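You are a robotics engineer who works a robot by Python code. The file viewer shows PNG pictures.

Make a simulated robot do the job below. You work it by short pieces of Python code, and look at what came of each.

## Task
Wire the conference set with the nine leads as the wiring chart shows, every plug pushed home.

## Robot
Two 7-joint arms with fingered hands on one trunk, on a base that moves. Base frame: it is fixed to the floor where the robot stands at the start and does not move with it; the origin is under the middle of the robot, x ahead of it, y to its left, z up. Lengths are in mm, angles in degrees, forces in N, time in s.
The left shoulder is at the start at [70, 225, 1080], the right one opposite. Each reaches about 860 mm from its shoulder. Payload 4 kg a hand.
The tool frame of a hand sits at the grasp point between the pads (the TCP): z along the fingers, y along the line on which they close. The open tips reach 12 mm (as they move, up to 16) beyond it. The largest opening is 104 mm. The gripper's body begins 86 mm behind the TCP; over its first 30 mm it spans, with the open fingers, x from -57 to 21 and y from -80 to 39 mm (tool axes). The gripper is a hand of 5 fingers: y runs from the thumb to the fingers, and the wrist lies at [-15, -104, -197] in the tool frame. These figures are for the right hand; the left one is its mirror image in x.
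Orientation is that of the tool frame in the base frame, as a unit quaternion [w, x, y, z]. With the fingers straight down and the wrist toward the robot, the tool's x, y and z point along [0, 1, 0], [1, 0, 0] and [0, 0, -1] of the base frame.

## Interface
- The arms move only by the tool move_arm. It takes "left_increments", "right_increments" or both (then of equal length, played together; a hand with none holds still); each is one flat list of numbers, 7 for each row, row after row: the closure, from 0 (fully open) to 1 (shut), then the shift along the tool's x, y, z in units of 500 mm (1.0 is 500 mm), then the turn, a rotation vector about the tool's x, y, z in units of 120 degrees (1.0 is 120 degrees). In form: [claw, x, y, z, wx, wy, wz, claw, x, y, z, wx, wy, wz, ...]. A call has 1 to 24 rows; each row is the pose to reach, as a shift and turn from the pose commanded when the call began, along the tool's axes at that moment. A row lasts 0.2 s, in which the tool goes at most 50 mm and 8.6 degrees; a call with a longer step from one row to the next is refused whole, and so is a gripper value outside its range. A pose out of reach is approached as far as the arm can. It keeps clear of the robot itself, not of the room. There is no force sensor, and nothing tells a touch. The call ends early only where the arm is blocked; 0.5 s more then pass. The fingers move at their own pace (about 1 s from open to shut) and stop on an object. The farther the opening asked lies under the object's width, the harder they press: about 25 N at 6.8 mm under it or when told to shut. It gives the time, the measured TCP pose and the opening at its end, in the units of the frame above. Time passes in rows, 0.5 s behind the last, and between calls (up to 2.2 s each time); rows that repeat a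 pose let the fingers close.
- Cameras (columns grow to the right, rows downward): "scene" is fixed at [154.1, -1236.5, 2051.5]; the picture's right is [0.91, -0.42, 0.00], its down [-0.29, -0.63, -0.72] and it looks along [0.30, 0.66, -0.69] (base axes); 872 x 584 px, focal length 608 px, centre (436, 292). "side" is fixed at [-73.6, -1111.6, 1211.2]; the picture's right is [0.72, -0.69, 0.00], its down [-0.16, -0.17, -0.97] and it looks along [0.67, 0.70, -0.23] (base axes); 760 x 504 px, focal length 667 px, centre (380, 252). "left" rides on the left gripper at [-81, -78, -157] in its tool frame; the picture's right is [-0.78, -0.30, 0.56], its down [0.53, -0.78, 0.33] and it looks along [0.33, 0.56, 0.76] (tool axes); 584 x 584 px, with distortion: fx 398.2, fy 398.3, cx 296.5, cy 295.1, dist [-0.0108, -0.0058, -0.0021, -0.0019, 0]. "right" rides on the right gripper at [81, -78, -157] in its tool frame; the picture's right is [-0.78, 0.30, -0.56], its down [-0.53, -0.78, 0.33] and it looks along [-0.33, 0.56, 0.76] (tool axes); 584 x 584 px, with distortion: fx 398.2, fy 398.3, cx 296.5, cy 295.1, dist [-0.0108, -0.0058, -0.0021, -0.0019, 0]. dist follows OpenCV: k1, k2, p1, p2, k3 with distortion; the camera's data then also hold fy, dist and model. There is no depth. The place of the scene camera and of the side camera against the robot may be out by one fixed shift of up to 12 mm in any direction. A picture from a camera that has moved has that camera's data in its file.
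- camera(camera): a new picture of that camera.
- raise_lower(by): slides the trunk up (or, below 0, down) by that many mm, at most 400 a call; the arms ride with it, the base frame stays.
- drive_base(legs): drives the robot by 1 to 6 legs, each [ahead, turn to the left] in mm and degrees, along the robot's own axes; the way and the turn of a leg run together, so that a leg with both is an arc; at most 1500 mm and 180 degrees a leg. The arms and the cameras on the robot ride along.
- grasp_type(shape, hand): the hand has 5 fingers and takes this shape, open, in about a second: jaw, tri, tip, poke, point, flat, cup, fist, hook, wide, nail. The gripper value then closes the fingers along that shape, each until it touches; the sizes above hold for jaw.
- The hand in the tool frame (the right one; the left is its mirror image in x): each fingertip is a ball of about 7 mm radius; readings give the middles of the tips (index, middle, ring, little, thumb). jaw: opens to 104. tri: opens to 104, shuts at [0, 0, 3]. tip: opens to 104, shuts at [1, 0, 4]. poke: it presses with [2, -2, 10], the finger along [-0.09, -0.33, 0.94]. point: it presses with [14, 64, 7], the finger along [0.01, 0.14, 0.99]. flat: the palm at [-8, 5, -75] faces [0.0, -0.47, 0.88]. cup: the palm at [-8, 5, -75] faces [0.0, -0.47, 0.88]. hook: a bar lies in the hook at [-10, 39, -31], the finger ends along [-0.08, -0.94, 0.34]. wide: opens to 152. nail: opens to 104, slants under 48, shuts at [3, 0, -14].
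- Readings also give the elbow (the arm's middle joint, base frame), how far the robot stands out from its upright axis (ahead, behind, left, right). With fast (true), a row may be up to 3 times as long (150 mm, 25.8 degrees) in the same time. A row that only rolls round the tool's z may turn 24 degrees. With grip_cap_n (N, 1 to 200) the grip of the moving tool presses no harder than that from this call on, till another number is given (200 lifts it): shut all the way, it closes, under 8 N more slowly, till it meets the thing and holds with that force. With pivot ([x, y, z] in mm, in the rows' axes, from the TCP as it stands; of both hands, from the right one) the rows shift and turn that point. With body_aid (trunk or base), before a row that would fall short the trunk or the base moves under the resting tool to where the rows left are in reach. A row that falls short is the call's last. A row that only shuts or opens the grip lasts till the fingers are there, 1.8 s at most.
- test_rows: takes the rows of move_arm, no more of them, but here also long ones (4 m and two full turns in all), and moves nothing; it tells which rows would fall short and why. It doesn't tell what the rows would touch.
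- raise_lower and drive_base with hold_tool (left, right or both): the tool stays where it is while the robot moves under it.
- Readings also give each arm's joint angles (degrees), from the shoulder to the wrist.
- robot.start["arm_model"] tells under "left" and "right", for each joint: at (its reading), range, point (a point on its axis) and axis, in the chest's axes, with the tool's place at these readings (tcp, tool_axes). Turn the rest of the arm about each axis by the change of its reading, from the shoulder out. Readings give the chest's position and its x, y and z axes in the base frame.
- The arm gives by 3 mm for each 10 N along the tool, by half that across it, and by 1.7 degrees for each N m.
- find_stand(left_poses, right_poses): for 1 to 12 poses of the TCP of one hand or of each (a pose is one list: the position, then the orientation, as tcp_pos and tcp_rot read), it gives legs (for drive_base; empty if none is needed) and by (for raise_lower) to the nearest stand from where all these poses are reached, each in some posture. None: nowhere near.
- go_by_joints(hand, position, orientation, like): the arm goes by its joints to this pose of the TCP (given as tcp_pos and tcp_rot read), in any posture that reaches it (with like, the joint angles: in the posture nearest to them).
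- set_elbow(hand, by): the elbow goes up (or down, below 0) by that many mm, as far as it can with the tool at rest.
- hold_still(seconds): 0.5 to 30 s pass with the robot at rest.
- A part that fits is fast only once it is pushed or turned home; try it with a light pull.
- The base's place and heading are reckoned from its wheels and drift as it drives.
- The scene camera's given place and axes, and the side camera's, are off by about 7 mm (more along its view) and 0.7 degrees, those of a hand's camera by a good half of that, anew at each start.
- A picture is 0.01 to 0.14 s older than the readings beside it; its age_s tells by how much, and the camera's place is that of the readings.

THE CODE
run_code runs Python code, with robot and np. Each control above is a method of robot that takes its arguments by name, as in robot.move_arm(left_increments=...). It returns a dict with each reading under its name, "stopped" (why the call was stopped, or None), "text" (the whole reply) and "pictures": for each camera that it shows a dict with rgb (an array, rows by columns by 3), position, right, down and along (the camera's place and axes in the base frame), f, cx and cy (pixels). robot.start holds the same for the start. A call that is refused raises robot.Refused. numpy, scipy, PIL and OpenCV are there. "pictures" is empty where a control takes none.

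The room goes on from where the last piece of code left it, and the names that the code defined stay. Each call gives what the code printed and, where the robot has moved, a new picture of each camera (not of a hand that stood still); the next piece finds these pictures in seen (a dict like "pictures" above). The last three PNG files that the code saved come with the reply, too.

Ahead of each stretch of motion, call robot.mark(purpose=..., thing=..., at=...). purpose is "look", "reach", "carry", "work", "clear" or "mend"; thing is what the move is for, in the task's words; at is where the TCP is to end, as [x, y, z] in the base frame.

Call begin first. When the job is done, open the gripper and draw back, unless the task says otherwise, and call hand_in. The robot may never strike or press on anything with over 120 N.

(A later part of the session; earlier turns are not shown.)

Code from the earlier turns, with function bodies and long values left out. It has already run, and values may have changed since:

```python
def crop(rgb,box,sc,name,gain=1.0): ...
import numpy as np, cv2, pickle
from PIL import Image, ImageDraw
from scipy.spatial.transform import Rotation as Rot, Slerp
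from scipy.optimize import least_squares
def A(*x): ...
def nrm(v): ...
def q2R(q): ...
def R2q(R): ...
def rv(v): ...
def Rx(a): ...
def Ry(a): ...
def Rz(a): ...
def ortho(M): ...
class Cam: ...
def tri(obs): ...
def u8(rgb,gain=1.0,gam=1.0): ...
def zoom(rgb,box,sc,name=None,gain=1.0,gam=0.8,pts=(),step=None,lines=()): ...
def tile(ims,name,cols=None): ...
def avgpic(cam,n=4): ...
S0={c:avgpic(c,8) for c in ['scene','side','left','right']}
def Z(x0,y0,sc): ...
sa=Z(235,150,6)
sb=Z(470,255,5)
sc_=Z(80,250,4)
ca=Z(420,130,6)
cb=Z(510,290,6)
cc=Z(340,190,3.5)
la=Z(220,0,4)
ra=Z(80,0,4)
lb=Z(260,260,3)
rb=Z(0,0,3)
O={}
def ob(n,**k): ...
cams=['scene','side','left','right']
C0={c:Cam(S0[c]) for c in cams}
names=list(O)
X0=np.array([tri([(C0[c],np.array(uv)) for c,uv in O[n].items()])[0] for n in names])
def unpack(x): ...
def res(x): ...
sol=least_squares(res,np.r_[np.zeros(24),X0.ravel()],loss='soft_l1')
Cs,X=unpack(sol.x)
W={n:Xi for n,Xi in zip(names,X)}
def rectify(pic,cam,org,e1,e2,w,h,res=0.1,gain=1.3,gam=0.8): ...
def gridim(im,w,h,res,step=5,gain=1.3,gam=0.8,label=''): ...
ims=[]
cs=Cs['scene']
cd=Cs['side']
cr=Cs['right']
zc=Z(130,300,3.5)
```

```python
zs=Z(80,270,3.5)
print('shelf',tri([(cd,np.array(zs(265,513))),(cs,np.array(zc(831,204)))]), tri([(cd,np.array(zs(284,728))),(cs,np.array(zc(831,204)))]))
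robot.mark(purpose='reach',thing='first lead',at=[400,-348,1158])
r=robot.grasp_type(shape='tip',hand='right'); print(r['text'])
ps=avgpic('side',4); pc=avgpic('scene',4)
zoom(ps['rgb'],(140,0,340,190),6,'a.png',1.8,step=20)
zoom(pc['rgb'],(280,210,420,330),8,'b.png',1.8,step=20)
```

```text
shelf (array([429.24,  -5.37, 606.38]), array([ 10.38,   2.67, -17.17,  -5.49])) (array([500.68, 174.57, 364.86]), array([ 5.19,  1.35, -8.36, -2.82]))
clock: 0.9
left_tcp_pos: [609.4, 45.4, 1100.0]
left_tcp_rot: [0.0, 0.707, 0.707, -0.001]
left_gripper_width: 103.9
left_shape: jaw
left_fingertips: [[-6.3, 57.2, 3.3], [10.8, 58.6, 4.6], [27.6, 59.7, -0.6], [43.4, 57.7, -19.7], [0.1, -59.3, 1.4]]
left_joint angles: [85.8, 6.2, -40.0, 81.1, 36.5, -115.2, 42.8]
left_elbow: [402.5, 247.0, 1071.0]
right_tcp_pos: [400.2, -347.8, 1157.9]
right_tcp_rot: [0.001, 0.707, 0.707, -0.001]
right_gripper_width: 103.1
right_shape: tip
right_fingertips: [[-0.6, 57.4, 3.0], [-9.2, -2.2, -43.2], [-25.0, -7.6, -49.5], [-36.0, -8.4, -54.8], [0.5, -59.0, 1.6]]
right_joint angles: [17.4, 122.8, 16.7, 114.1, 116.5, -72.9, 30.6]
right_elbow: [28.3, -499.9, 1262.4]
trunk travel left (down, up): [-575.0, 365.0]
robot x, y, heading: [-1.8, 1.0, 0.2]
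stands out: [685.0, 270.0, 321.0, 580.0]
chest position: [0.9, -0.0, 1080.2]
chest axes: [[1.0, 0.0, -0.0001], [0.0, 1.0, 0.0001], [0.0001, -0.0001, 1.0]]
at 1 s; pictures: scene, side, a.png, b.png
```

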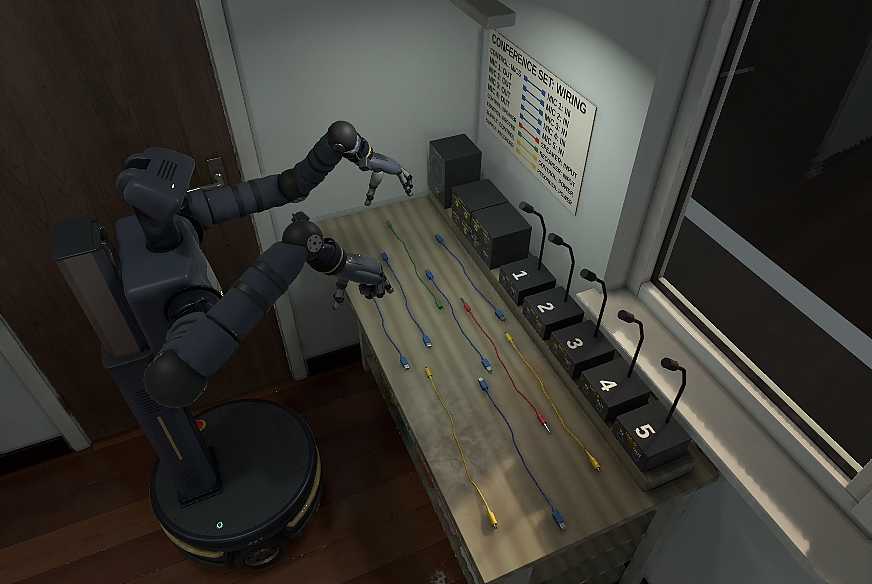

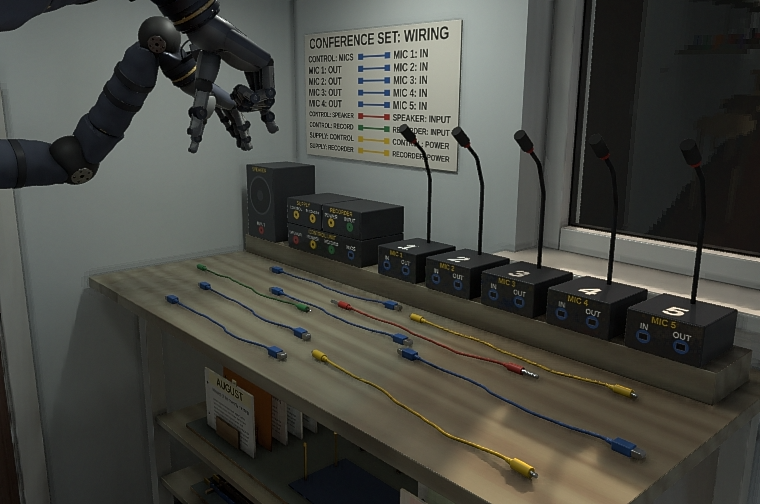

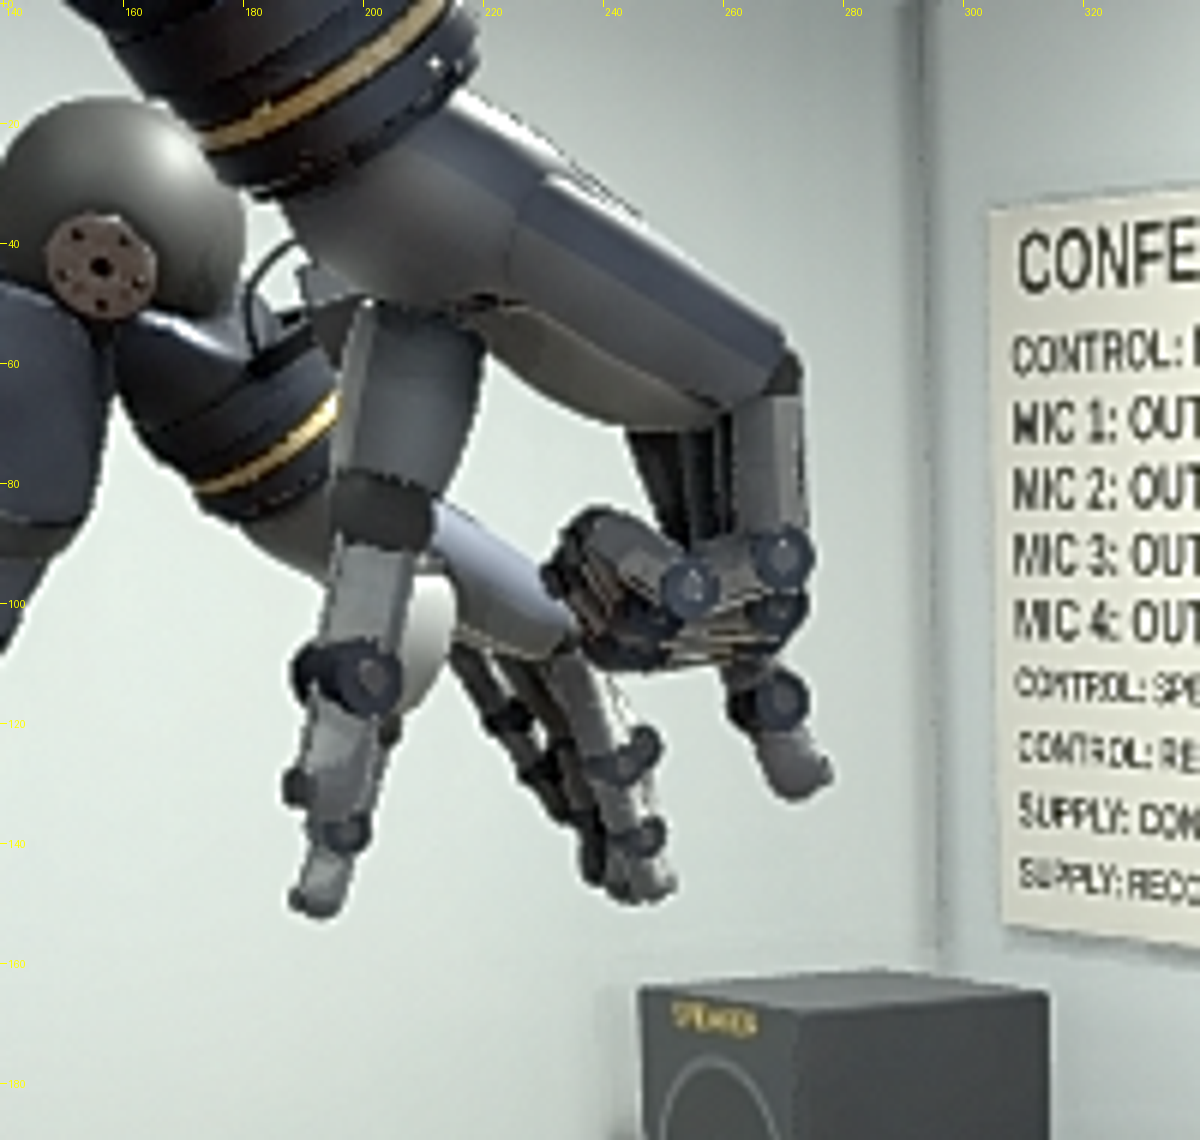

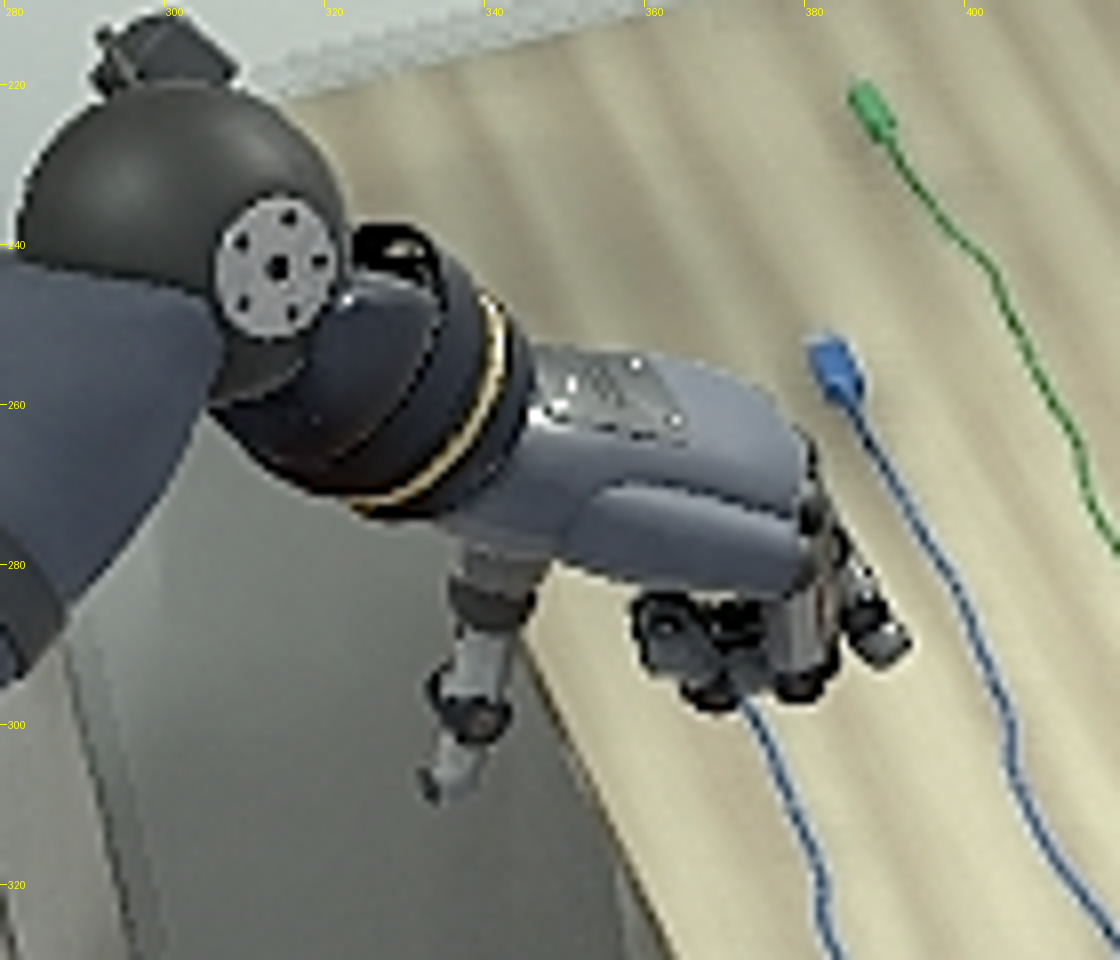

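```python
print('pink',tri([(cr,A(113,387)),(cs,np.array(zc(1108,757)))]), 'white',tri([(cr,A(170,418)),(cs,np.array(zc(1185,925)))]))
for y in (380,350,330): print(y, cd.hit([zs(265,513),zs(284,728),zs(258,817),zs(205,160)],1,y), cs.hit(np.array(zc(831,204)),1,y))
zoom(S0['right']['rgb'],(0,290,300,490),4,'a.png',3,step=20)
# finger joints in the tool frame
Rt=q2R(r['right_tcp_rot']); Pt=np.array(r['right_tcp_pos']); zh=Z(140,0,6)
for nm,(X_,Y_),xt in [('little PIP',(783,556),-50),('little DIP',(688,590),-45),('ring PIP',(780,612),-34),('ring DIP',(650,625),-31),('mid low',(655,668),-10),('index tip',(793,770),0),('thumb tip',(322,890),0),('idx DIP',(783,700),-4)]:
    X=cd.hit(np.array(zh(X_,Y_)),1,Pt[1]+xt); print(nm,Rt.T@(X-Pt))
kin=r'''
class Arm:
    def __init__(s,m):
        s.at=np.array(m['at']); s.rng=np.array(m['range']); s.pt=np.array(m['point']); s.ax=np.array([nrm(a) for a in m['axis']])
        s.tcp=np.array(m['tcp']); s.R=ortho(np.array(m['tool_axes']).T)
    def fk(s,q,full=False):
        R=np.eye(3); t=np.zeros(3); pts=[]; axs=[]
        for i in range(7):
            pts.append(R@s.pt[i]+t); axs.append(R@s.ax[i])
            Ri=rv(s.ax[i]*(q[i]-s.at[i])); t=t+R@(s.pt[i]-Ri@s.pt[i]); R=R@Ri
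        if full: return R@s.tcp+t,R@s.R,np.array(pts),np.array(axs)
        return R@s.tcp+t,R@s.R
    def ik(s,P,R,q0,it=60,margin=0):
        q=np.array(q0,float)
        for k in range(it):
            p,Rq,pts,axs=s.fk(q,True)
            e=np.r_[P-p,200*Rot.from_matrix(R@Rq.T).as_rotvec()]
            if np.linalg.norm(e)<0.05: break
            J=np.r_[np.cross(axs,p-pts).T,200*axs.T]; w=np.ones(7)
            for _ in range(3):
                Jw=J*w; dq=np.degrees(w*(Jw.T@np.linalg.solve(Jw@Jw.T+25*np.eye(6),e)))
                bad=((q+dq<s.rng[:,0]+margin)&(dq<0))|((q+dq>s.rng[:,1]-margin)&(dq>0))
                if not (bad&(w>0.5)).any(): break
                w[bad]=0.02
            dq*=min(1,15/np.abs(dq).max()); q=np.clip(q+dq,s.rng[:,0]+margin,s.rng[:,1]-margin)
        return q,np.linalg.norm(e),pts
ARM={h:Arm(robot.start['arm_model'][h]) for h in ('left','right')}
TH=38.
def gripR(hand,psi,th=None,roll=0):
    """tool axes for a plug that points along yaw psi (0 = +x), index finger leading"""
    th=TH if th is None else th; c,s_=np.cos(np.radians(th)),np.sin(np.radians(th))
    z=A(s_,0,-c)
    if hand=='right': x=A(c,0,s_)
    else: x=-A(c,0,s_)
    return Rz(psi)@Rx(roll)@np.array([x,np.cross(z,x),z]).T
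'''
open('kin.py','w').write(kin); exec(kin)
print(ARM['right'].fk(r['right_joint angles']))
def sols(h,P,R,chest,n=14):
    a=ARM[h]; out=[]; rs=np.random.RandomState(1)
    for k in range(n):
        q0=A(rs.uniform(20,110),rs.uniform(0,90),rs.uniform(-90,60),70,rs.uniform(-150,150),rs.choice([-60,60]),rs.uniform(-150,150))
        q,e,pts=a.ik(P-chest,R,q0,margin=3)
        if e<0.3: out.append((q,pts[3]+chest))
    return out
chest=A(250,0,1200)
for nm,h,P,psi in [('CMIC','right',A(857,-32,859),0),('M3I','right',A(845,-431,859),0),('M5I','right',A(838,-712,859),0),('B1a','right',A(822,181,793),90),('B4b awk','right',A(513,-252,793),-90),('B2b awk','right',A(709,-349,793),-90),('Y2a','right',A(557,-311,793),90),('Y1a','right',A(810,-293,793),90)]:
    S=sols(h,P,gripR(h,psi),chest); print(nm,len(S))
    for q,el in sorted([s for s in S if s[0][5]<0],key=lambda s:-s[1][2])[:3]: print('   ',np.round(q),np.round(el))
```

```text
pink (array([ 588.22, -382.42,   83.36]), array([-0.13,  0.26,  0.33, -0.16])) white (array([ 576.89, -563.24,  105.32]), array([-0.05,  0.1 ,  0.12, -0.06]))
380 [[578.43 380.   413.49]
 [579.17 380.   239.98]
 [553.95 380.   177.62]
 [557.06 380.   685.79]] [585.81 380.    83.73]
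350 [[565.28 350.   429.48]
 [566.01 350.   259.45]
 [541.29 350.   198.35]
 [544.34 350.   696.33]] [577.69 350.   120.31]
330 [[556.52 330.   440.15]
 [557.23 330.   272.44]
 [532.85 330.   212.16]
 [535.86 330.   703.35]] [572.28 330.   144.69]
little PIP [-50.14  20.52 -50.8 ]
little DIP [-45.12  -0.02 -43.93]
ring PIP [-34.11  30.33 -39.08]
ring DIP [-31.1   -0.56 -36.66]
mid low [-10.08  13.82 -27.12]
index tip [-0.01 55.85 -3.44]
thumb tip [  0.05 -63.26  16.97]
idx DIP [ -4.05  51.04 -19.27]
(array([ 400.47, -347.94,   78.4 ]), array([[ 0.,  1.,  0.],
       [ 1., -0., -0.],
       [-0.,  0., -1.]]))
CMIC 13
    [  90.   -8. -129.   73.   65.  -89. -167.] [ 645. -165. 1189.]
    [  87.   -6. -125.   73.   60.  -93. -169.] [ 646. -176. 1174.]
    [  40.   -6.  -54.   73.  -24. -110.  143.] [ 540. -173.  959.]
M3I 12
    [ 46.  58. -67.  98.  14. -81. 150.] [ 461. -496. 1076.]
    [ 31.  52. -44.  98.   7. -84. 139.] [ 441. -478. 1025.]
    [ 23.  46. -30.  98.   1. -84. 130.] [ 429. -454.  988.]
M5I 14
    [ 88.  22. 131.  59. -41. -20. -33.] [ 619. -362. 1176.]
    [ 46.  69. -62.  59.  33. -38. 123.] [ 425. -526. 1112.]
    [ 40.  67. -52.  59.  31. -40. 119.] [ 421. -523. 1099.]
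B1a 12
    [  67.    2. -107.   70.   19.  -34.  125.] [ 623. -219. 1068.]
    [ 49.   3. -78.  70.  17. -40.  94.] [ 572. -223.  987.]
    [ 41.   0. -66.  70.  15. -42.  81.] [ 544. -209.  958.]
B4b awk 5
    [  60.   36. -103.  108.   89. -109.  -86.] [ 559. -401. 1055.]
    [  58.   36. -101.  108.   88. -111.  -86.] [ 554. -403. 1049.]
    [  56.   36.  -99.  108.   87. -112.  -86.] [ 550. -403. 1044.]
B2b awk 5
    [  74.   29. -114.   66.   90. -107. -127.] [ 605. -367. 1113.]
    [  74.   29. -114.   66.   90. -107. -127.] [ 605. -368. 1112.]
    [  70.   30. -105.   66.   84. -111. -127.] [ 596. -373. 1095.]
Y2a 13
    [ -32.   96.  -34.  118. -104.  -21. -146.] [ 345. -554. 1209.]
    [-48.  42.  22. 118.  89. -40.  -8.] [ 154. -452. 1026.]
    [-38.  25.  29. 118.  80. -60. -10.] [ 150. -375.  959.]
Y1a 12
    [ 23.  55. -39.  83.  94. -33.   6.] [ 413. -488. 1022.]
    [ 17.  48. -25.  83.  86. -41.   6.] [ 402. -466.  989.]
    [ 15.  46. -20.  83.  83. -44.   5.] [ 399. -456.  978.]
at 1 s; pictures: a.png
```

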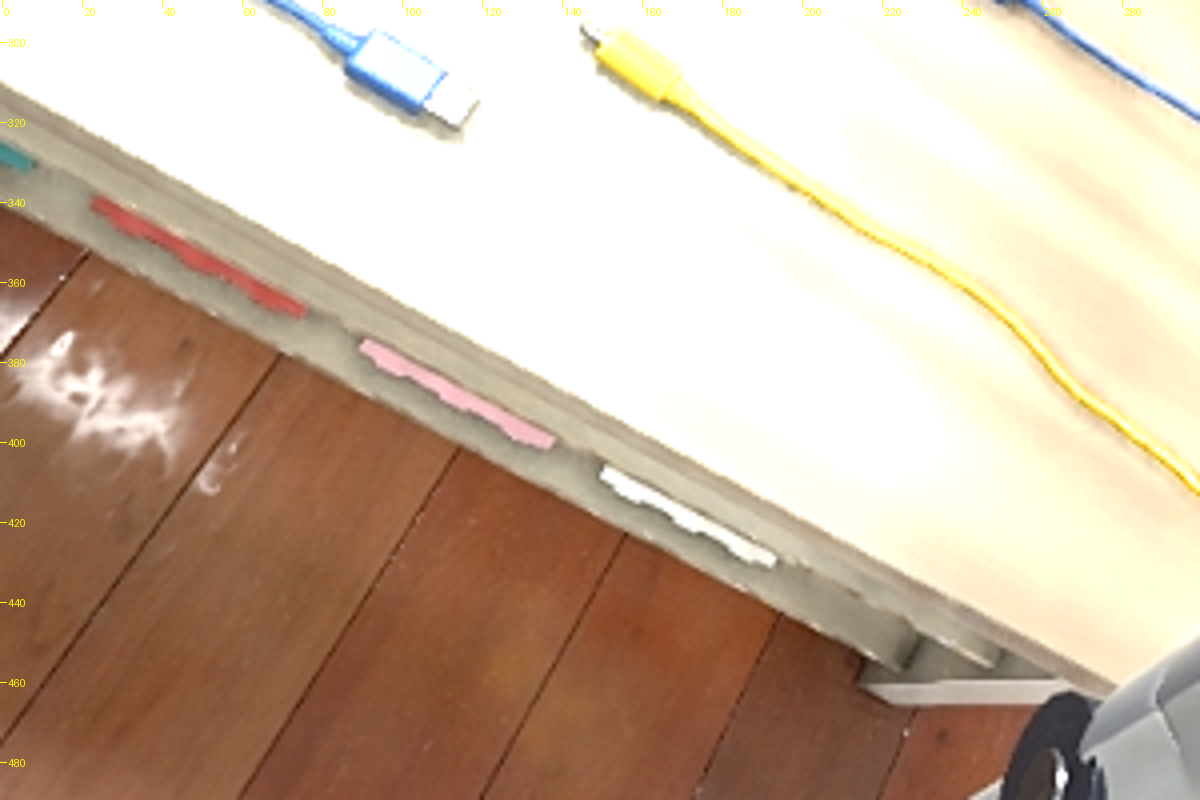

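```python
kin2=r'''
def wrap(a): return (np.asarray(a)+180)%360-180
def sweep(h,P,R,chest,Rc=np.eye(3),n=72):
    """all postures for a pose: list of (swivel, q, elbow, margin); swivel 0 = elbow down, + = outward"""
    a=ARM[h]; P=Rc.T@(P-chest); R=Rc.T@R
    S=a.pt[1]; E0=a.pt[3]; W0=a.pt[5]; Wr=P+R@(a.R.T@(W0-a.tcp))
    L1=np.linalg.norm(E0-S); L2=np.linalg.norm(W0-E0); D=np.linalg.norm(Wr-S)
    if D>L1+L2-1: return []
    ang=lambda u,v:np.degrees(np.arccos(np.clip(nrm(u)@nrm(v),-1,1)))
    bend=180-np.degrees(np.arccos((L1**2+L2**2-D*D)/(2*L1*L2))); dq4=bend-ang(E0-S,W0-E0)
    R4=rv(a.ax[3]*dq4); W1=E0+R4@(W0-E0)
    def fr(u,v): u=nrm(u); v=nrm(v-u*(u@v)); return np.array([u,v,np.cross(u,v)]).T
    F0=fr(W1-S,E0-S); u=nrm(Wr-S); dn=nrm(A(0,0,-1)+u*u[2]); sg=1 if h=='left' else -1; out=sg*np.cross(u,dn)
    def dec(Rm,ax):
        w1,w2,w3=ax; t=Rm@w3; c12=w1@w2
        al=(c12*(w2@w3)-w1@t)/(c12**2-1); be=(c12*(w1@t)-w2@w3)/(c12**2-1); cx=np.cross(w1,w2)
        g=np.sqrt(max(0,(1-al*al-be*be-2*al*be*c12)/(cx@cx))); res=[]
        def sp(w,p,q_): p=p-w*(w@p); q_=q_-w*(w@q_); return np.degrees(np.arctan2(w@np.cross(p,q_),p@q_))
        for s_ in (1,-1):
            c=al*w1+be*w2+s_*g*cx; t2=sp(w2,w3,c); t1=sp(w1,c,t); Rr=(rv(w1*t1)@rv(w2*t2)).T@Rm
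            res.append(A(t1,t2,np.degrees(Rot.from_matrix(Rr).as_rotvec()@w3)))
        return res
    o=[]
    for sw in np.arange(-180,180,360/n):
        v=dn*np.cos(np.radians(sw))+out*np.sin(np.radians(sw)); Rs=fr(u,v)@F0.T; E=S+Rs@(E0-S)
        for d1 in dec(Rs,a.ax[:3]):
            for d2 in dec((Rs@R4).T@R@a.R.T,a.ax[4:]):
                q=wrap(a.at+np.r_[d1,dq4,d2]); m=min((q-a.rng[:,0]).min(),(a.rng[:,1]-q).min())
                if m>0: o.append((sw,q,Rc@E+chest,m))
    return o
def ivals(l,step=5):
    l=sorted(set(l)); o=[]
    for v in l:
        if o and v-o[-1][1]<=step+.1: o[-1][1]=v
        else: o.append([v,v])
    return ' '.join('%d..%d'%tuple(i) for i in o)
'''
open('kin2.py','w').write(kin2); exec(kin2)
poses=[('CMIC',A(857,-32,859),0,0),('M1I',A(852,-150,859),0,0),('M3I',A(845,-431,859),0,0),('M5I',A(838,-712,859),0,0),('CSPK r50',A(857,176,859),0,50),('SUPC r50',A(857,173,922),0,50),('B1a',A(822,181,793),90,0),('Ra',A(760,-139,793),90,0),('Y1a',A(810,-293,793),90,0),('Y2a',A(557,-311,793),90,0),('B5a',A(669,-409,793),90,0),('B4b',A(513,-252,793),-90,0),('B3b',A(599,-206,793),-90,0),('B2b',A(709,-349,793),-90,0),('awk-550',A(700,-550,793),-90,0),('awk-120',A(700,-400,793),-120,0),('nat120',A(700,-200,793),120,0)]
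for chest in (A(250,0,1130),A(250,0,1230)):
  print(chest)
  for nm,P,psi,roll in poses:
    S=[s for s in sweep('right',P,gripR('right',psi,38,roll),chest) if s[3]>4 and s[2][2]>880 and s[1][1]<147 and -20<s[0]<170 and s[1][2]<60]
    print('  %-9s neg: %-22s pos: %s'%(nm,ivals([s[0] for s in S if s[1][5]<0]),ivals([s[0] for s in S if s[1][5]>0])))
t=robot.test_rows(right_increments=[0,0,0.4,0.4,0,0,0, 0,0,0.6,0.4,0,0,0.75, 0,0,0.6,0.4,0,0,1.5]); print(t)
```

```text
[ 250.    0. 1130.]
  CMIC      neg: 5..10 135..145         pos: 5..10 95..145
  M1I       neg: 125..140               pos: 90..140
  M3I       neg: 40..110                pos: 85..120 135..145
  M5I       neg: -15..120 145..155      pos: 55..120 145..165
  CSPK r50  neg: 70..140                pos: 45..140
  SUPC r50  neg: 70..145                pos: 40..145
  B1a       neg: 35..135                pos: 50..135
  Ra        neg: 50..125                pos: 50..105
  Y1a       neg: 45..115                pos: 45..95 115..125
  Y2a       neg: 55..90 105..120 130..165 pos: 115..165
  B5a       neg: 45..105 115..115 140..165 pos: 90..105 115..165
  B4b       neg: 95..130                pos: 95..130
  B3b       neg: 100..135               pos: 100..135
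  B2b       neg: 115..135               pos: 115..135
  awk-550   neg: 110..135               pos: 110..135
  awk-120   neg: 120..135               pos: 120..135
  nat120    neg: 50..115                pos: 100..125
[ 250.    0. 1230.]
  CMIC      neg: 0..65 120..135         pos: 0..30 75..135
  M1I       neg: -15..70 115..135       pos: -15..35 85..135
  M3I       neg: -15..105               pos: -15..20 105..130
  M5I       neg: -15..140               pos: 70..140
  CSPK r50  neg: 65..125                pos: 50..125
  SUPC r50  neg: 20..20 70..135         pos: 45..135
  B1a       neg: -5..125                pos: 
  Ra        neg: -15..120               pos: 20..90 115..130
  Y1a       neg: -15..110 125..135      pos: -15..10 100..135
  Y2a       neg: 0..115 130..140        pos: 0..140
  B5a       neg: -10..110 135..140      pos: -10..140
  B4b       neg: 85..125                pos: 85..125
  B3b       neg: 90..130                pos: 90..130
  B2b       neg: 100..135               pos: 100..135
  awk-550   neg: -15..0 85..140         pos: -15..0 85..140
  awk-120   neg: 105..140               pos: 105..140
  nat120    neg: -15..115 135..135      pos: -15..135
{'stopped': None, 'text': 'right hand would fall short: row 2, 3 (row 2: joint 1, 2 at its end (1 is at the shoulder); short by 28.0 mm and 24.0 degrees; no clear posture reaches the last pose from here; it does with the base 200.0 mm ahead and 0.0 to the left; with body_aid the robot looks for a place from which the rows are in reach)\nright fingertips at the last pose, as now bent (base frame): [[643.0, -348.0, 955.0], [704.0, -339.0, 1001.0], [709.0, -323.0, 1008.0], [711.0, -312.0, 1014.0], [760.0, -348.0, 956.0]]', 'right hand would fall short': 'row 2, 3 (row 2: joint 1, 2 at its end (1 is at the shoulder);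 short by 28.0 mm and 24.0 degrees; no clear posture reaches the last pose from here; it does with the base 200.0 mm ahead and 0.0 to the left; with body_aid the robot looks for a place from which the rows are in reach)', 'right fingertips at the last pose, as now bent (base frame)': [[643.0, -348.0, 955.0], [704.0, -339.0, 1001.0], [709.0, -323.0, 1008.0], [711.0, -312.0, 1014.0], [760.0, -348.0, 956.0]], 'pictures': {}}
at 1 s; pictures: scene, side
```

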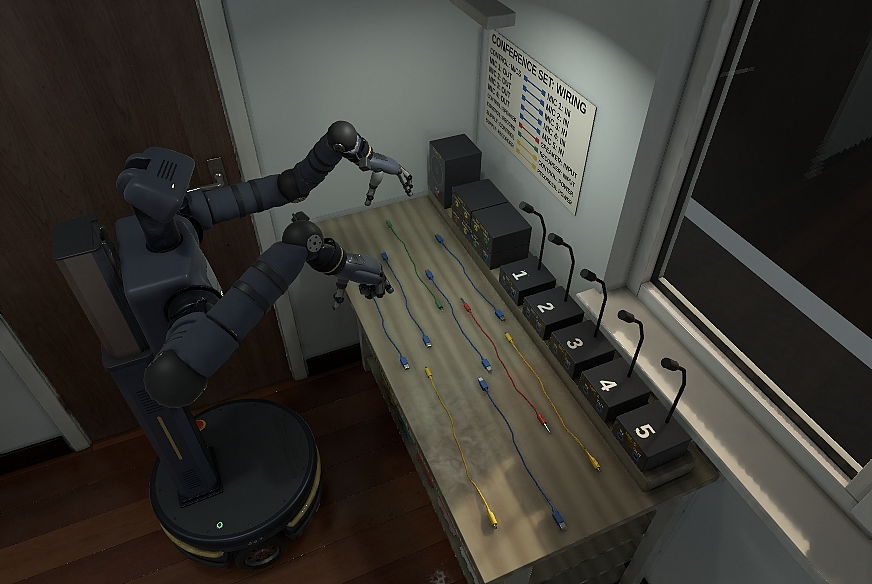

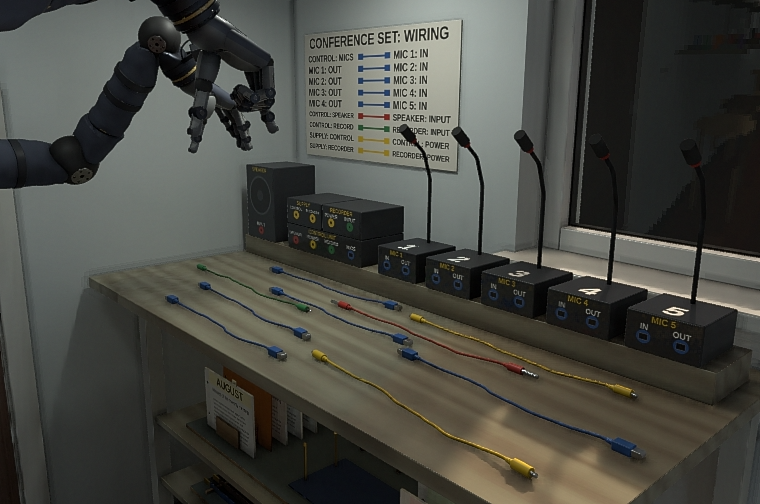

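```python
poses2=poses+[('natGb',A(690,95,793),90,0),('nat0',A(700,0,793),90,0),('nat-250',A(700,-250,793),90,0),('awkGa',A(700,-324,793),-90,0),('awk0',A(680,0,793),-90,0),('awk-150',A(720,-150,793),-90,0),('+38',A(857,38,859),0,0),('+109',A(857,109,859),0,0),('+109r30',A(857,109,859),0,30)]
for chest in (A(255,0,1160),):
  print(chest)
  for nm,P,psi,roll in poses2:
    S=[s for s in sweep('right',P,gripR('right',psi,38,roll),chest) if s[2][2]>880 and -20<s[0]<170 and s[1][2]<60 and s[1][5]>0]
    print('%-9s'%nm,ivals([s[0] for s in S if s[3]>3]))
    for s_ in S:
        if s_[0] in (70,100,125): print('      ',s_[0],np.round(s_[1]),np.round(s_[2]))
```

```text
[ 255.    0. 1160.]
CMIC      0..20 85..145
       100.0 [  82.    1. -108.   78. -132.  105.    4.] [ 651. -211. 1110.]
       125.0 [  96.   -6. -128.   78. -112.   92.   13.] [ 651. -173. 1181.]
M1I       20..25 85..140
       100.0 [  83.   21. -108.   96. -138.  104.    3.] [ 637. -325. 1114.]
       125.0 [  99.   12. -131.   96. -120.   89.   15.] [ 649. -278. 1199.]
M3I       90..125
       100.0 [  76.   63. -100.  103. -154.   80.  -20.] [ 487. -510. 1116.]
       125.0 [ 107.   53. -142.  103. -144.   70.   -2.] [ 530. -480. 1205.]
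M5I       55..125
       70.0 [  26.   63.  -20.   65. -153.   49.  -75.] [ 409. -516. 1029.]
       100.0 [  57.   74.  -75.   65. -142.   41.  -56.] [ 419. -537. 1105.]
       125.0 [  99.   70. -136.   65. -136.   31.  -38.] [ 450. -531. 1165.]
CSPK r50  45..140
       70.0 [  68.   -7.  -84.   69. -141.   78.   15.] [ 626. -164. 1039.]
       100.0 [  84.   -9. -107.   69. -121.   65.   27.] [ 646. -156. 1122.]
       125.0 [  97.  -15. -125.   69. -104.   51.   33.] [ 639. -126. 1186.]
SUPC r50  45..145
       70.0 [  73.   -6.  -79.   74. -138.   84.   14.] [ 637. -169. 1067.]
       100.0 [  90.   -7. -102.   74. -116.   69.   25.] [ 650. -168. 1157.]
       125.0 [ 104.  -12. -120.   74.  -99.   55.   30.] [ 637. -140. 1227.]
B1a       60..125
       70.0 [  58.    6.  -87.   77. -158.   43.  -76.] [ 607. -238.  988.]
       100.0 [  76.    3. -112.   77. -157.   36.  -48.] [ 644. -223. 1073.]
       125.0 [  89.   -5. -132.   77. -160.   30.  -21.] [ 652. -180. 1140.]
Ra        40..100 125..125
       70.0 [  24.   52.  -48.  110. -135.   36. -119.] [ 423. -476.  970.]
       100.0 [  65.   59. -101.  110. -159.   21.  -74.] [ 492. -498. 1077.]
       125.0 [  94.   49. -140.  110.  158.   21.  -14.] [ 553. -464. 1161.]
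Y1a       55..85 115..130
       70.0 [  19.   55.  -28.   89.  -93.   40. -167.] [ 404. -490.  980.]
       125.0 [  92.   62. -135.   89.   21.   11.  115.] [ 494. -509. 1151.]
Y2a       120..165
       125.0 [  83.  105. -135.  124.   -7.    6.  111.] [ 255. -548. 1155.]
B5a       80..115 125..165
       70.0 [-25.  53.  20.  97. -81.  54. 170.] [ 260. -491.  975.]
       100.0 [-37.  74.  11.  97. -51.  33. 157.] [ 286. -542. 1077.]
       125.0 [-18.  92. -26.  97.  -2.  23. 120.] [ 342. -555. 1156.]
B4b       90..130
       100.0 [  75.   34. -116.  114.  -81.  101.   97.] [ 595. -397. 1076.]
       125.0 [  93.   22. -139.  114.  -68.   81.   92.] [ 636. -336. 1160.]
B3b       95..135
       100.0 [  76.   24. -111.   95.  -77.  107.   88.] [ 623. -340. 1077.]
       125.0 [  92.   14. -134.   95.  -61.   89.   81.] [ 649. -290. 1155.]
B2b       110..135
       125.0 [  88.   27. -131.   74.  -75.  101.   55.] [ 624. -363. 1137.]
awk-550   -15..-15 105..135
       100.0 [  66.   51.  -92.   65. -116.  112.   28.] [ 528. -470. 1070.]
       125.0 [  85.   47. -127.   65.  -94.   99.   32.] [ 560. -455. 1127.]
awk-120   110..140
       125.0 [  83.   33. -126.   55.  -63.  105.   59.] [ 606. -392. 1114.]
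nat120    90..125
       100.0 [ 55.  67. -86. 101. -55.  30. 160.] [ 444. -522. 1077.]
       125.0 [  94.   60. -139.  101.   -1.   20.  118.] [ 503. -504. 1158.]
natGb     
nat0      
nat-250   45..110 120..120
       70.0 [ -11.   55.   -8.  114. -110.   39. -153.] [ 307. -493.  968.]
       100.0 [  19.   77.  -54.  114. -115.   14. -131.] [ 366. -542. 1076.]
       125.0 [  98.   72. -146.  114.  127.    9.    1.] [ 439. -535. 1160.]
awkGa     110..135
       125.0 [  89.   25. -131.   76.  -73.  100.   59.] [ 629. -352. 1139.]
awk0      
awk-150   110..140
       125.0 [  84.   -1. -130.   56.  -60.  104.   63.] [ 652. -206. 1115.]
+38       20..20 80..130
       70.0 [  66.  -10.  -86.   64. -160.  114.  -12.] [ 619. -149. 1029.]
       100.0 [  81.  -12. -109.   64. -130.  105.    2.] [ 639. -139. 1105.]
       125.0 [  93.  -18. -127.   64. -108.   93.    9.] [ 635. -109. 1164.]
+109      
+109r30   55..140
       70.0 [  68.   -6.  -83.   71. -146.   95.    5.] [ 628. -169. 1040.]
       100.0 [  85.   -8. -106.   71. -122.   82.   17.] [ 647. -162. 1125.]
       125.0 [  98.  -14. -125.   71. -103.   69.   23.] [ 640. -131. 1191.]
at 1 s; pictures: none, as the robot has not moved
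```

```python
print('lamp',[cs.hit(A(495,28),0,x) for x in (800,850,900,950)])
robot.mark(purpose='reach',thing='the leads on the table',at=[655,-348,1238])
r=robot.raise_lower(by=80); print(r['stopped'],r['right_tcp_pos'],r['left_tcp_pos'])
r=robot.drive_base(legs=[[255,0]]); print(r['text'])
```

```text
lamp [array([ 800.  , -127.27, 1574.86]), array([ 850.  ,  -42.34, 1538.39]), array([ 900.  ,   42.6 , 1501.92]), array([ 950.  ,  127.53, 1465.45])]
None [400.4, -348.4, 1236.6] [610.1, 46.8, 1178.6]
clock: 4.7
left_tcp_pos: [868.6, 47.7, 1178.1]
left_tcp_rot: [0.0, 0.707, 0.707, -0.001]
left_gripper_width: 103.6
left_shape: jaw
left_fingertips: [[-6.3, 57.2, 3.3], [10.8, 58.6, 4.6], [27.6, 59.7, -0.6], [43.4, 57.7, -19.7], [0.1, -59.3, 1.4]]
left_joint angles: [85.8, 6.2, -39.9, 81.2, 36.4, -115.2, 42.7]
left_elbow: [659.9, 247.6, 1152.8]
right_tcp_pos: [659.6, -347.1, 1236.5]
right_tcp_rot: [0.0, 0.707, 0.707, -0.002]
right_gripper_width: 104.0
right_shape: tip
right_fingertips: [[-0.5, 58.0, 1.8], [-8.9, -3.0, -47.1], [-25.2, -7.2, -55.3], [-36.2, -9.9, -61.1], [-0.7, -59.8, 1.6]]
right_joint angles: [17.4, 122.7, 16.6, 114.2, 116.5, -72.8, 30.5]
right_elbow: [291.9, -499.1, 1342.0]
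trunk travel left (down, up): [-656.0, 284.0]
robot x, y, heading: [259.9, 0.7, 0.0]
stands out: [686.0, 270.0, 321.0, 580.0]
chest position: [259.7, 0.4, 1160.8]
chest axes: [[1.0, -0.0002, -0.0013], [0.0002, 1.0, 0.0002], [0.0013, -0.0002, 1.0]]
at 5 s; pictures: scene, right, left, side
```

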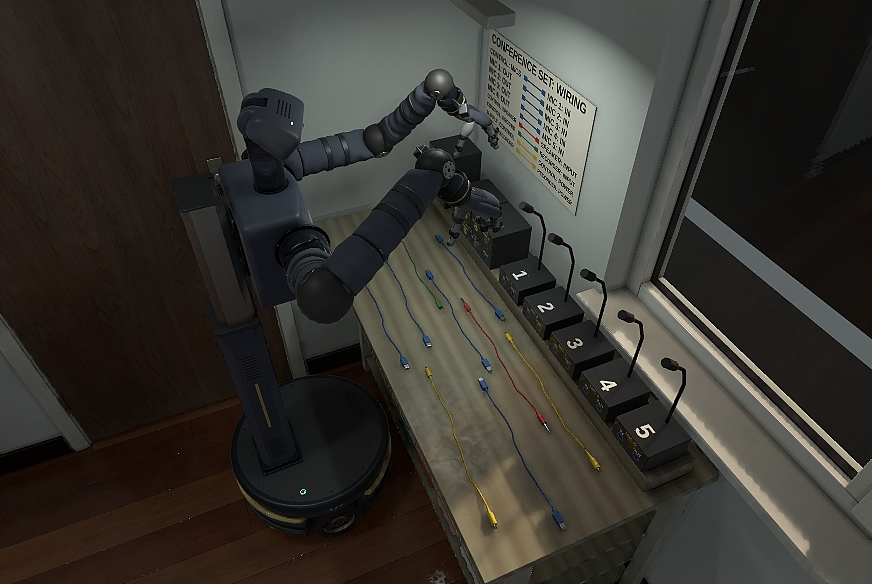

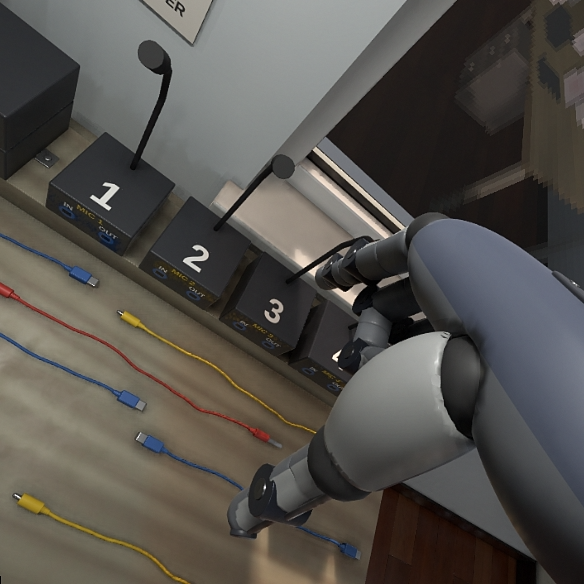

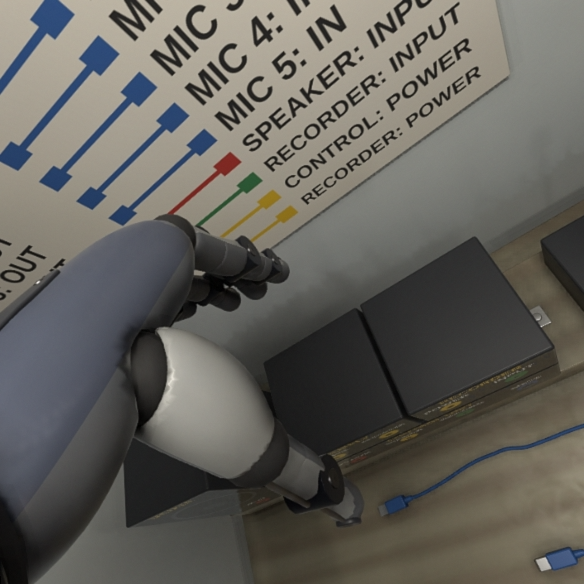

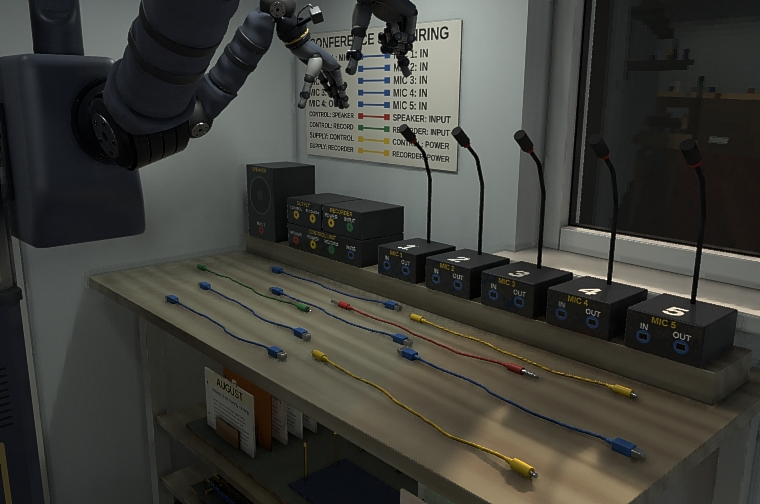

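```python
mot=r'''
from scipy.interpolate import CubicSpline, PchipInterpolator
from scipy.spatial.transform import RotationSpline
def meas(r,h): return np.array(r[h+'_tcp_pos'],float),q2R(r[h+'_tcp_rot'])
def clo(w): return float(np.clip(1-w/104.,0,1))
def path(start,wps,v=42.,wmax=8.0,acc=16.,vend=None):
    """start, wps: (P,R,c). Smooth rows through the waypoints."""
    pts=[start]+list(wps); s=[0]
    for a,b in zip(pts,pts[1:]):
        s.append(s[-1]+max(1e-3,np.hypot(np.linalg.norm(b[0]-a[0]),2.5*np.degrees(Rot.from_matrix(a[1].T@b[1]).magnitude()))))
    s=np.array(s); Pf=PchipInterpolator(s,np.array([p[0] for p in pts])); cf=PchipInterpolator(s,[p[2] for p in pts])
    qs=[Rot.from_matrix(p[1]).as_quat() for p in pts]
    for i in range(1,len(qs)):
        if qs[i]@qs[i-1]<0: qs[i]=-qs[i]
    qf=PchipInterpolator(s,np.array(qs))
    u=np.linspace(0,s[-1],1200); Pp=Pf(u); Rr=Rot.from_quat(qf(u))
    ds=np.maximum(np.linalg.norm(np.diff(Pp,axis=0),axis=1),np.degrees((Rr[:-1].inv()*Rr[1:]).magnitude())*v/wmax)+1e-9
    L=np.r_[0,np.cumsum(ds)]; Lm=(L[1:]+L[:-1])/2; ae=acc if vend is None else vend
    vv=np.minimum(v,np.minimum(np.sqrt(2*acc*Lm),np.sqrt(2*ae*(L[-1]-Lm))))
    T=np.r_[0,np.cumsum(ds/vv)]; n=max(1,int(np.ceil(T[-1]-0.3)))
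    while True:
        uu=np.interp(np.arange(0,n+1)*T[-1]/n,T,u); Pn=Pf(uu); Rn=Rot.from_quat(qf(uu))
        if np.linalg.norm(np.diff(Pn,axis=0),axis=1).max()<49 and np.degrees((Rn[:-1].inv()*Rn[1:]).magnitude()).max()<8.5: break
        n+=1
    return [(Pf(x),Rot.from_quat(qf(x)).as_matrix(),float(np.clip(cf(x),0,1))) for x in uu[1:]]
def incs(start,rows):
    P0,R0,_=start; o=[]
    for P,R,c in rows: o+=[float(c)]+list(R0.T@(P-P0)/500)+list(np.degrees(Rot.from_matrix(R0.T@R).as_rotvec())/120)
    return [float(x) for x in o]
def test(h,rows,start=None):
    k=max(1,-(-len(rows)//24)); rr=rows[::-1][::k][::-1]
    t=robot.test_rows(**{h+'_increments':incs(start or cmd[h],rr)}); return t['text'].split('\n')[0]
LOG=[]
def play(right=None,left=None,quiet=False,**kw):
    global last
    d={h:list(x) for h,x in (('right',right),('left',left)) if x}
    n=max(len(x) for x in d.values())
    for h in d: d[h]+=[d[h][-1]]*(n-len(d[h]))
    k=-(-n//24); m=-(-n//k)
    for i in range(0,n,m):
        r=robot.move_arm(**{h+'_increments':incs(cmd[h],d[h][i:i+m]) for h in d},**kw); last=r
        for h in d: cmd[h]=d[h][i:i+m][-1]
        extra=[l for l in r['text'].split('\n') if not any(l.startswith(p) for p in ('clock','left_','right_','trunk travel','robot x','stands out','chest '))]
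        if extra or r['stopped']: print('!!',r['stopped'],extra)
        for h in d:
            P,R=meas(r,h); e=P-cmd[h][0]; er=np.degrees(Rot.from_matrix(R@cmd[h][1].T).as_rotvec()); LOG.append((h,r['clock'],cmd[h],P,R))
            if not quiet: print(h[0],'t%.1f'%r['clock'],P,'err',e,er,'w',r[h+'_gripper_width'],'q',np.round(r[h+'_joint angles']),'el',np.round(r[h+'_elbow']),'cz',r['chest position'][2])
        if r['stopped']: return r
    return r
def resync(h,c=None):
    P,R=meas(last,h); cmd[h]=(P,R,cmd[h][2] if c is None else c)
'''
open('mot.py','w').write(mot); exec(mot)
last=r
cmd={h:(*meas(r,h),0.0) for h in ('left','right')}
S1={c:avgpic(c,6) for c in ('left','right')}
for c in S1:
    cam=Cam(S1[c],sol.x[6*cams.index(c):6*cams.index(c)+3],sol.x[6*cams.index(c)+3:6*cams.index(c)+6])
    pts=[tuple(cam.proj(W[n])) for n in W]
    zoom(S1[c]['rgb'],(0,100,420,584) if c=='right' else (250,200,584,584),3,c[0]+'.png',1.3,pts=pts)
Rg=gripR('right',90)
rows=path(cmd['right'],[(A(760,20,950),gripR('right',90,30),clo(45)),(A(805,178,850),Rg,clo(32))])
print(len(rows),test('right',rows))
rows2=rows[2::3]+[(A(822,181,794),Rg,.7),(A(760,120,900),gripR('right',80),1),(A(680,-100,1100),gripR('right',30),1),(A(620,-400,1200),gripR('right',-25),1),(A(720,-600,1000),gripR('right',-25),1),(A(800,-712,860),gripR('right',0),1),(A(838,-712,860),gripR('right',0),1)]
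print(test('right',rows2))
```

```text
19 right hand would fall short: row 13, 14, 15, 16, 17, 18, 19 (row 13: joint 1, 2 at its end (1 is at the shoulder); short by 32.0 mm and 1.0 degrees; another posture of the arm reaches the last pose; with body_aid the robot looks for a place from which the rows are in reach)
right hand would fall short: row 5, 6, 7, 8, 9, 10, 11 (row 5: joint 1, 2 at its end (1 is at the shoulder); short by 114.0 mm and 5.0 degrees; another posture of the arm reaches the last pose; with body_aid the robot looks for a place from which the rows are in reach)
at 5 s; pictures: scene, side, l.png, r.png
```

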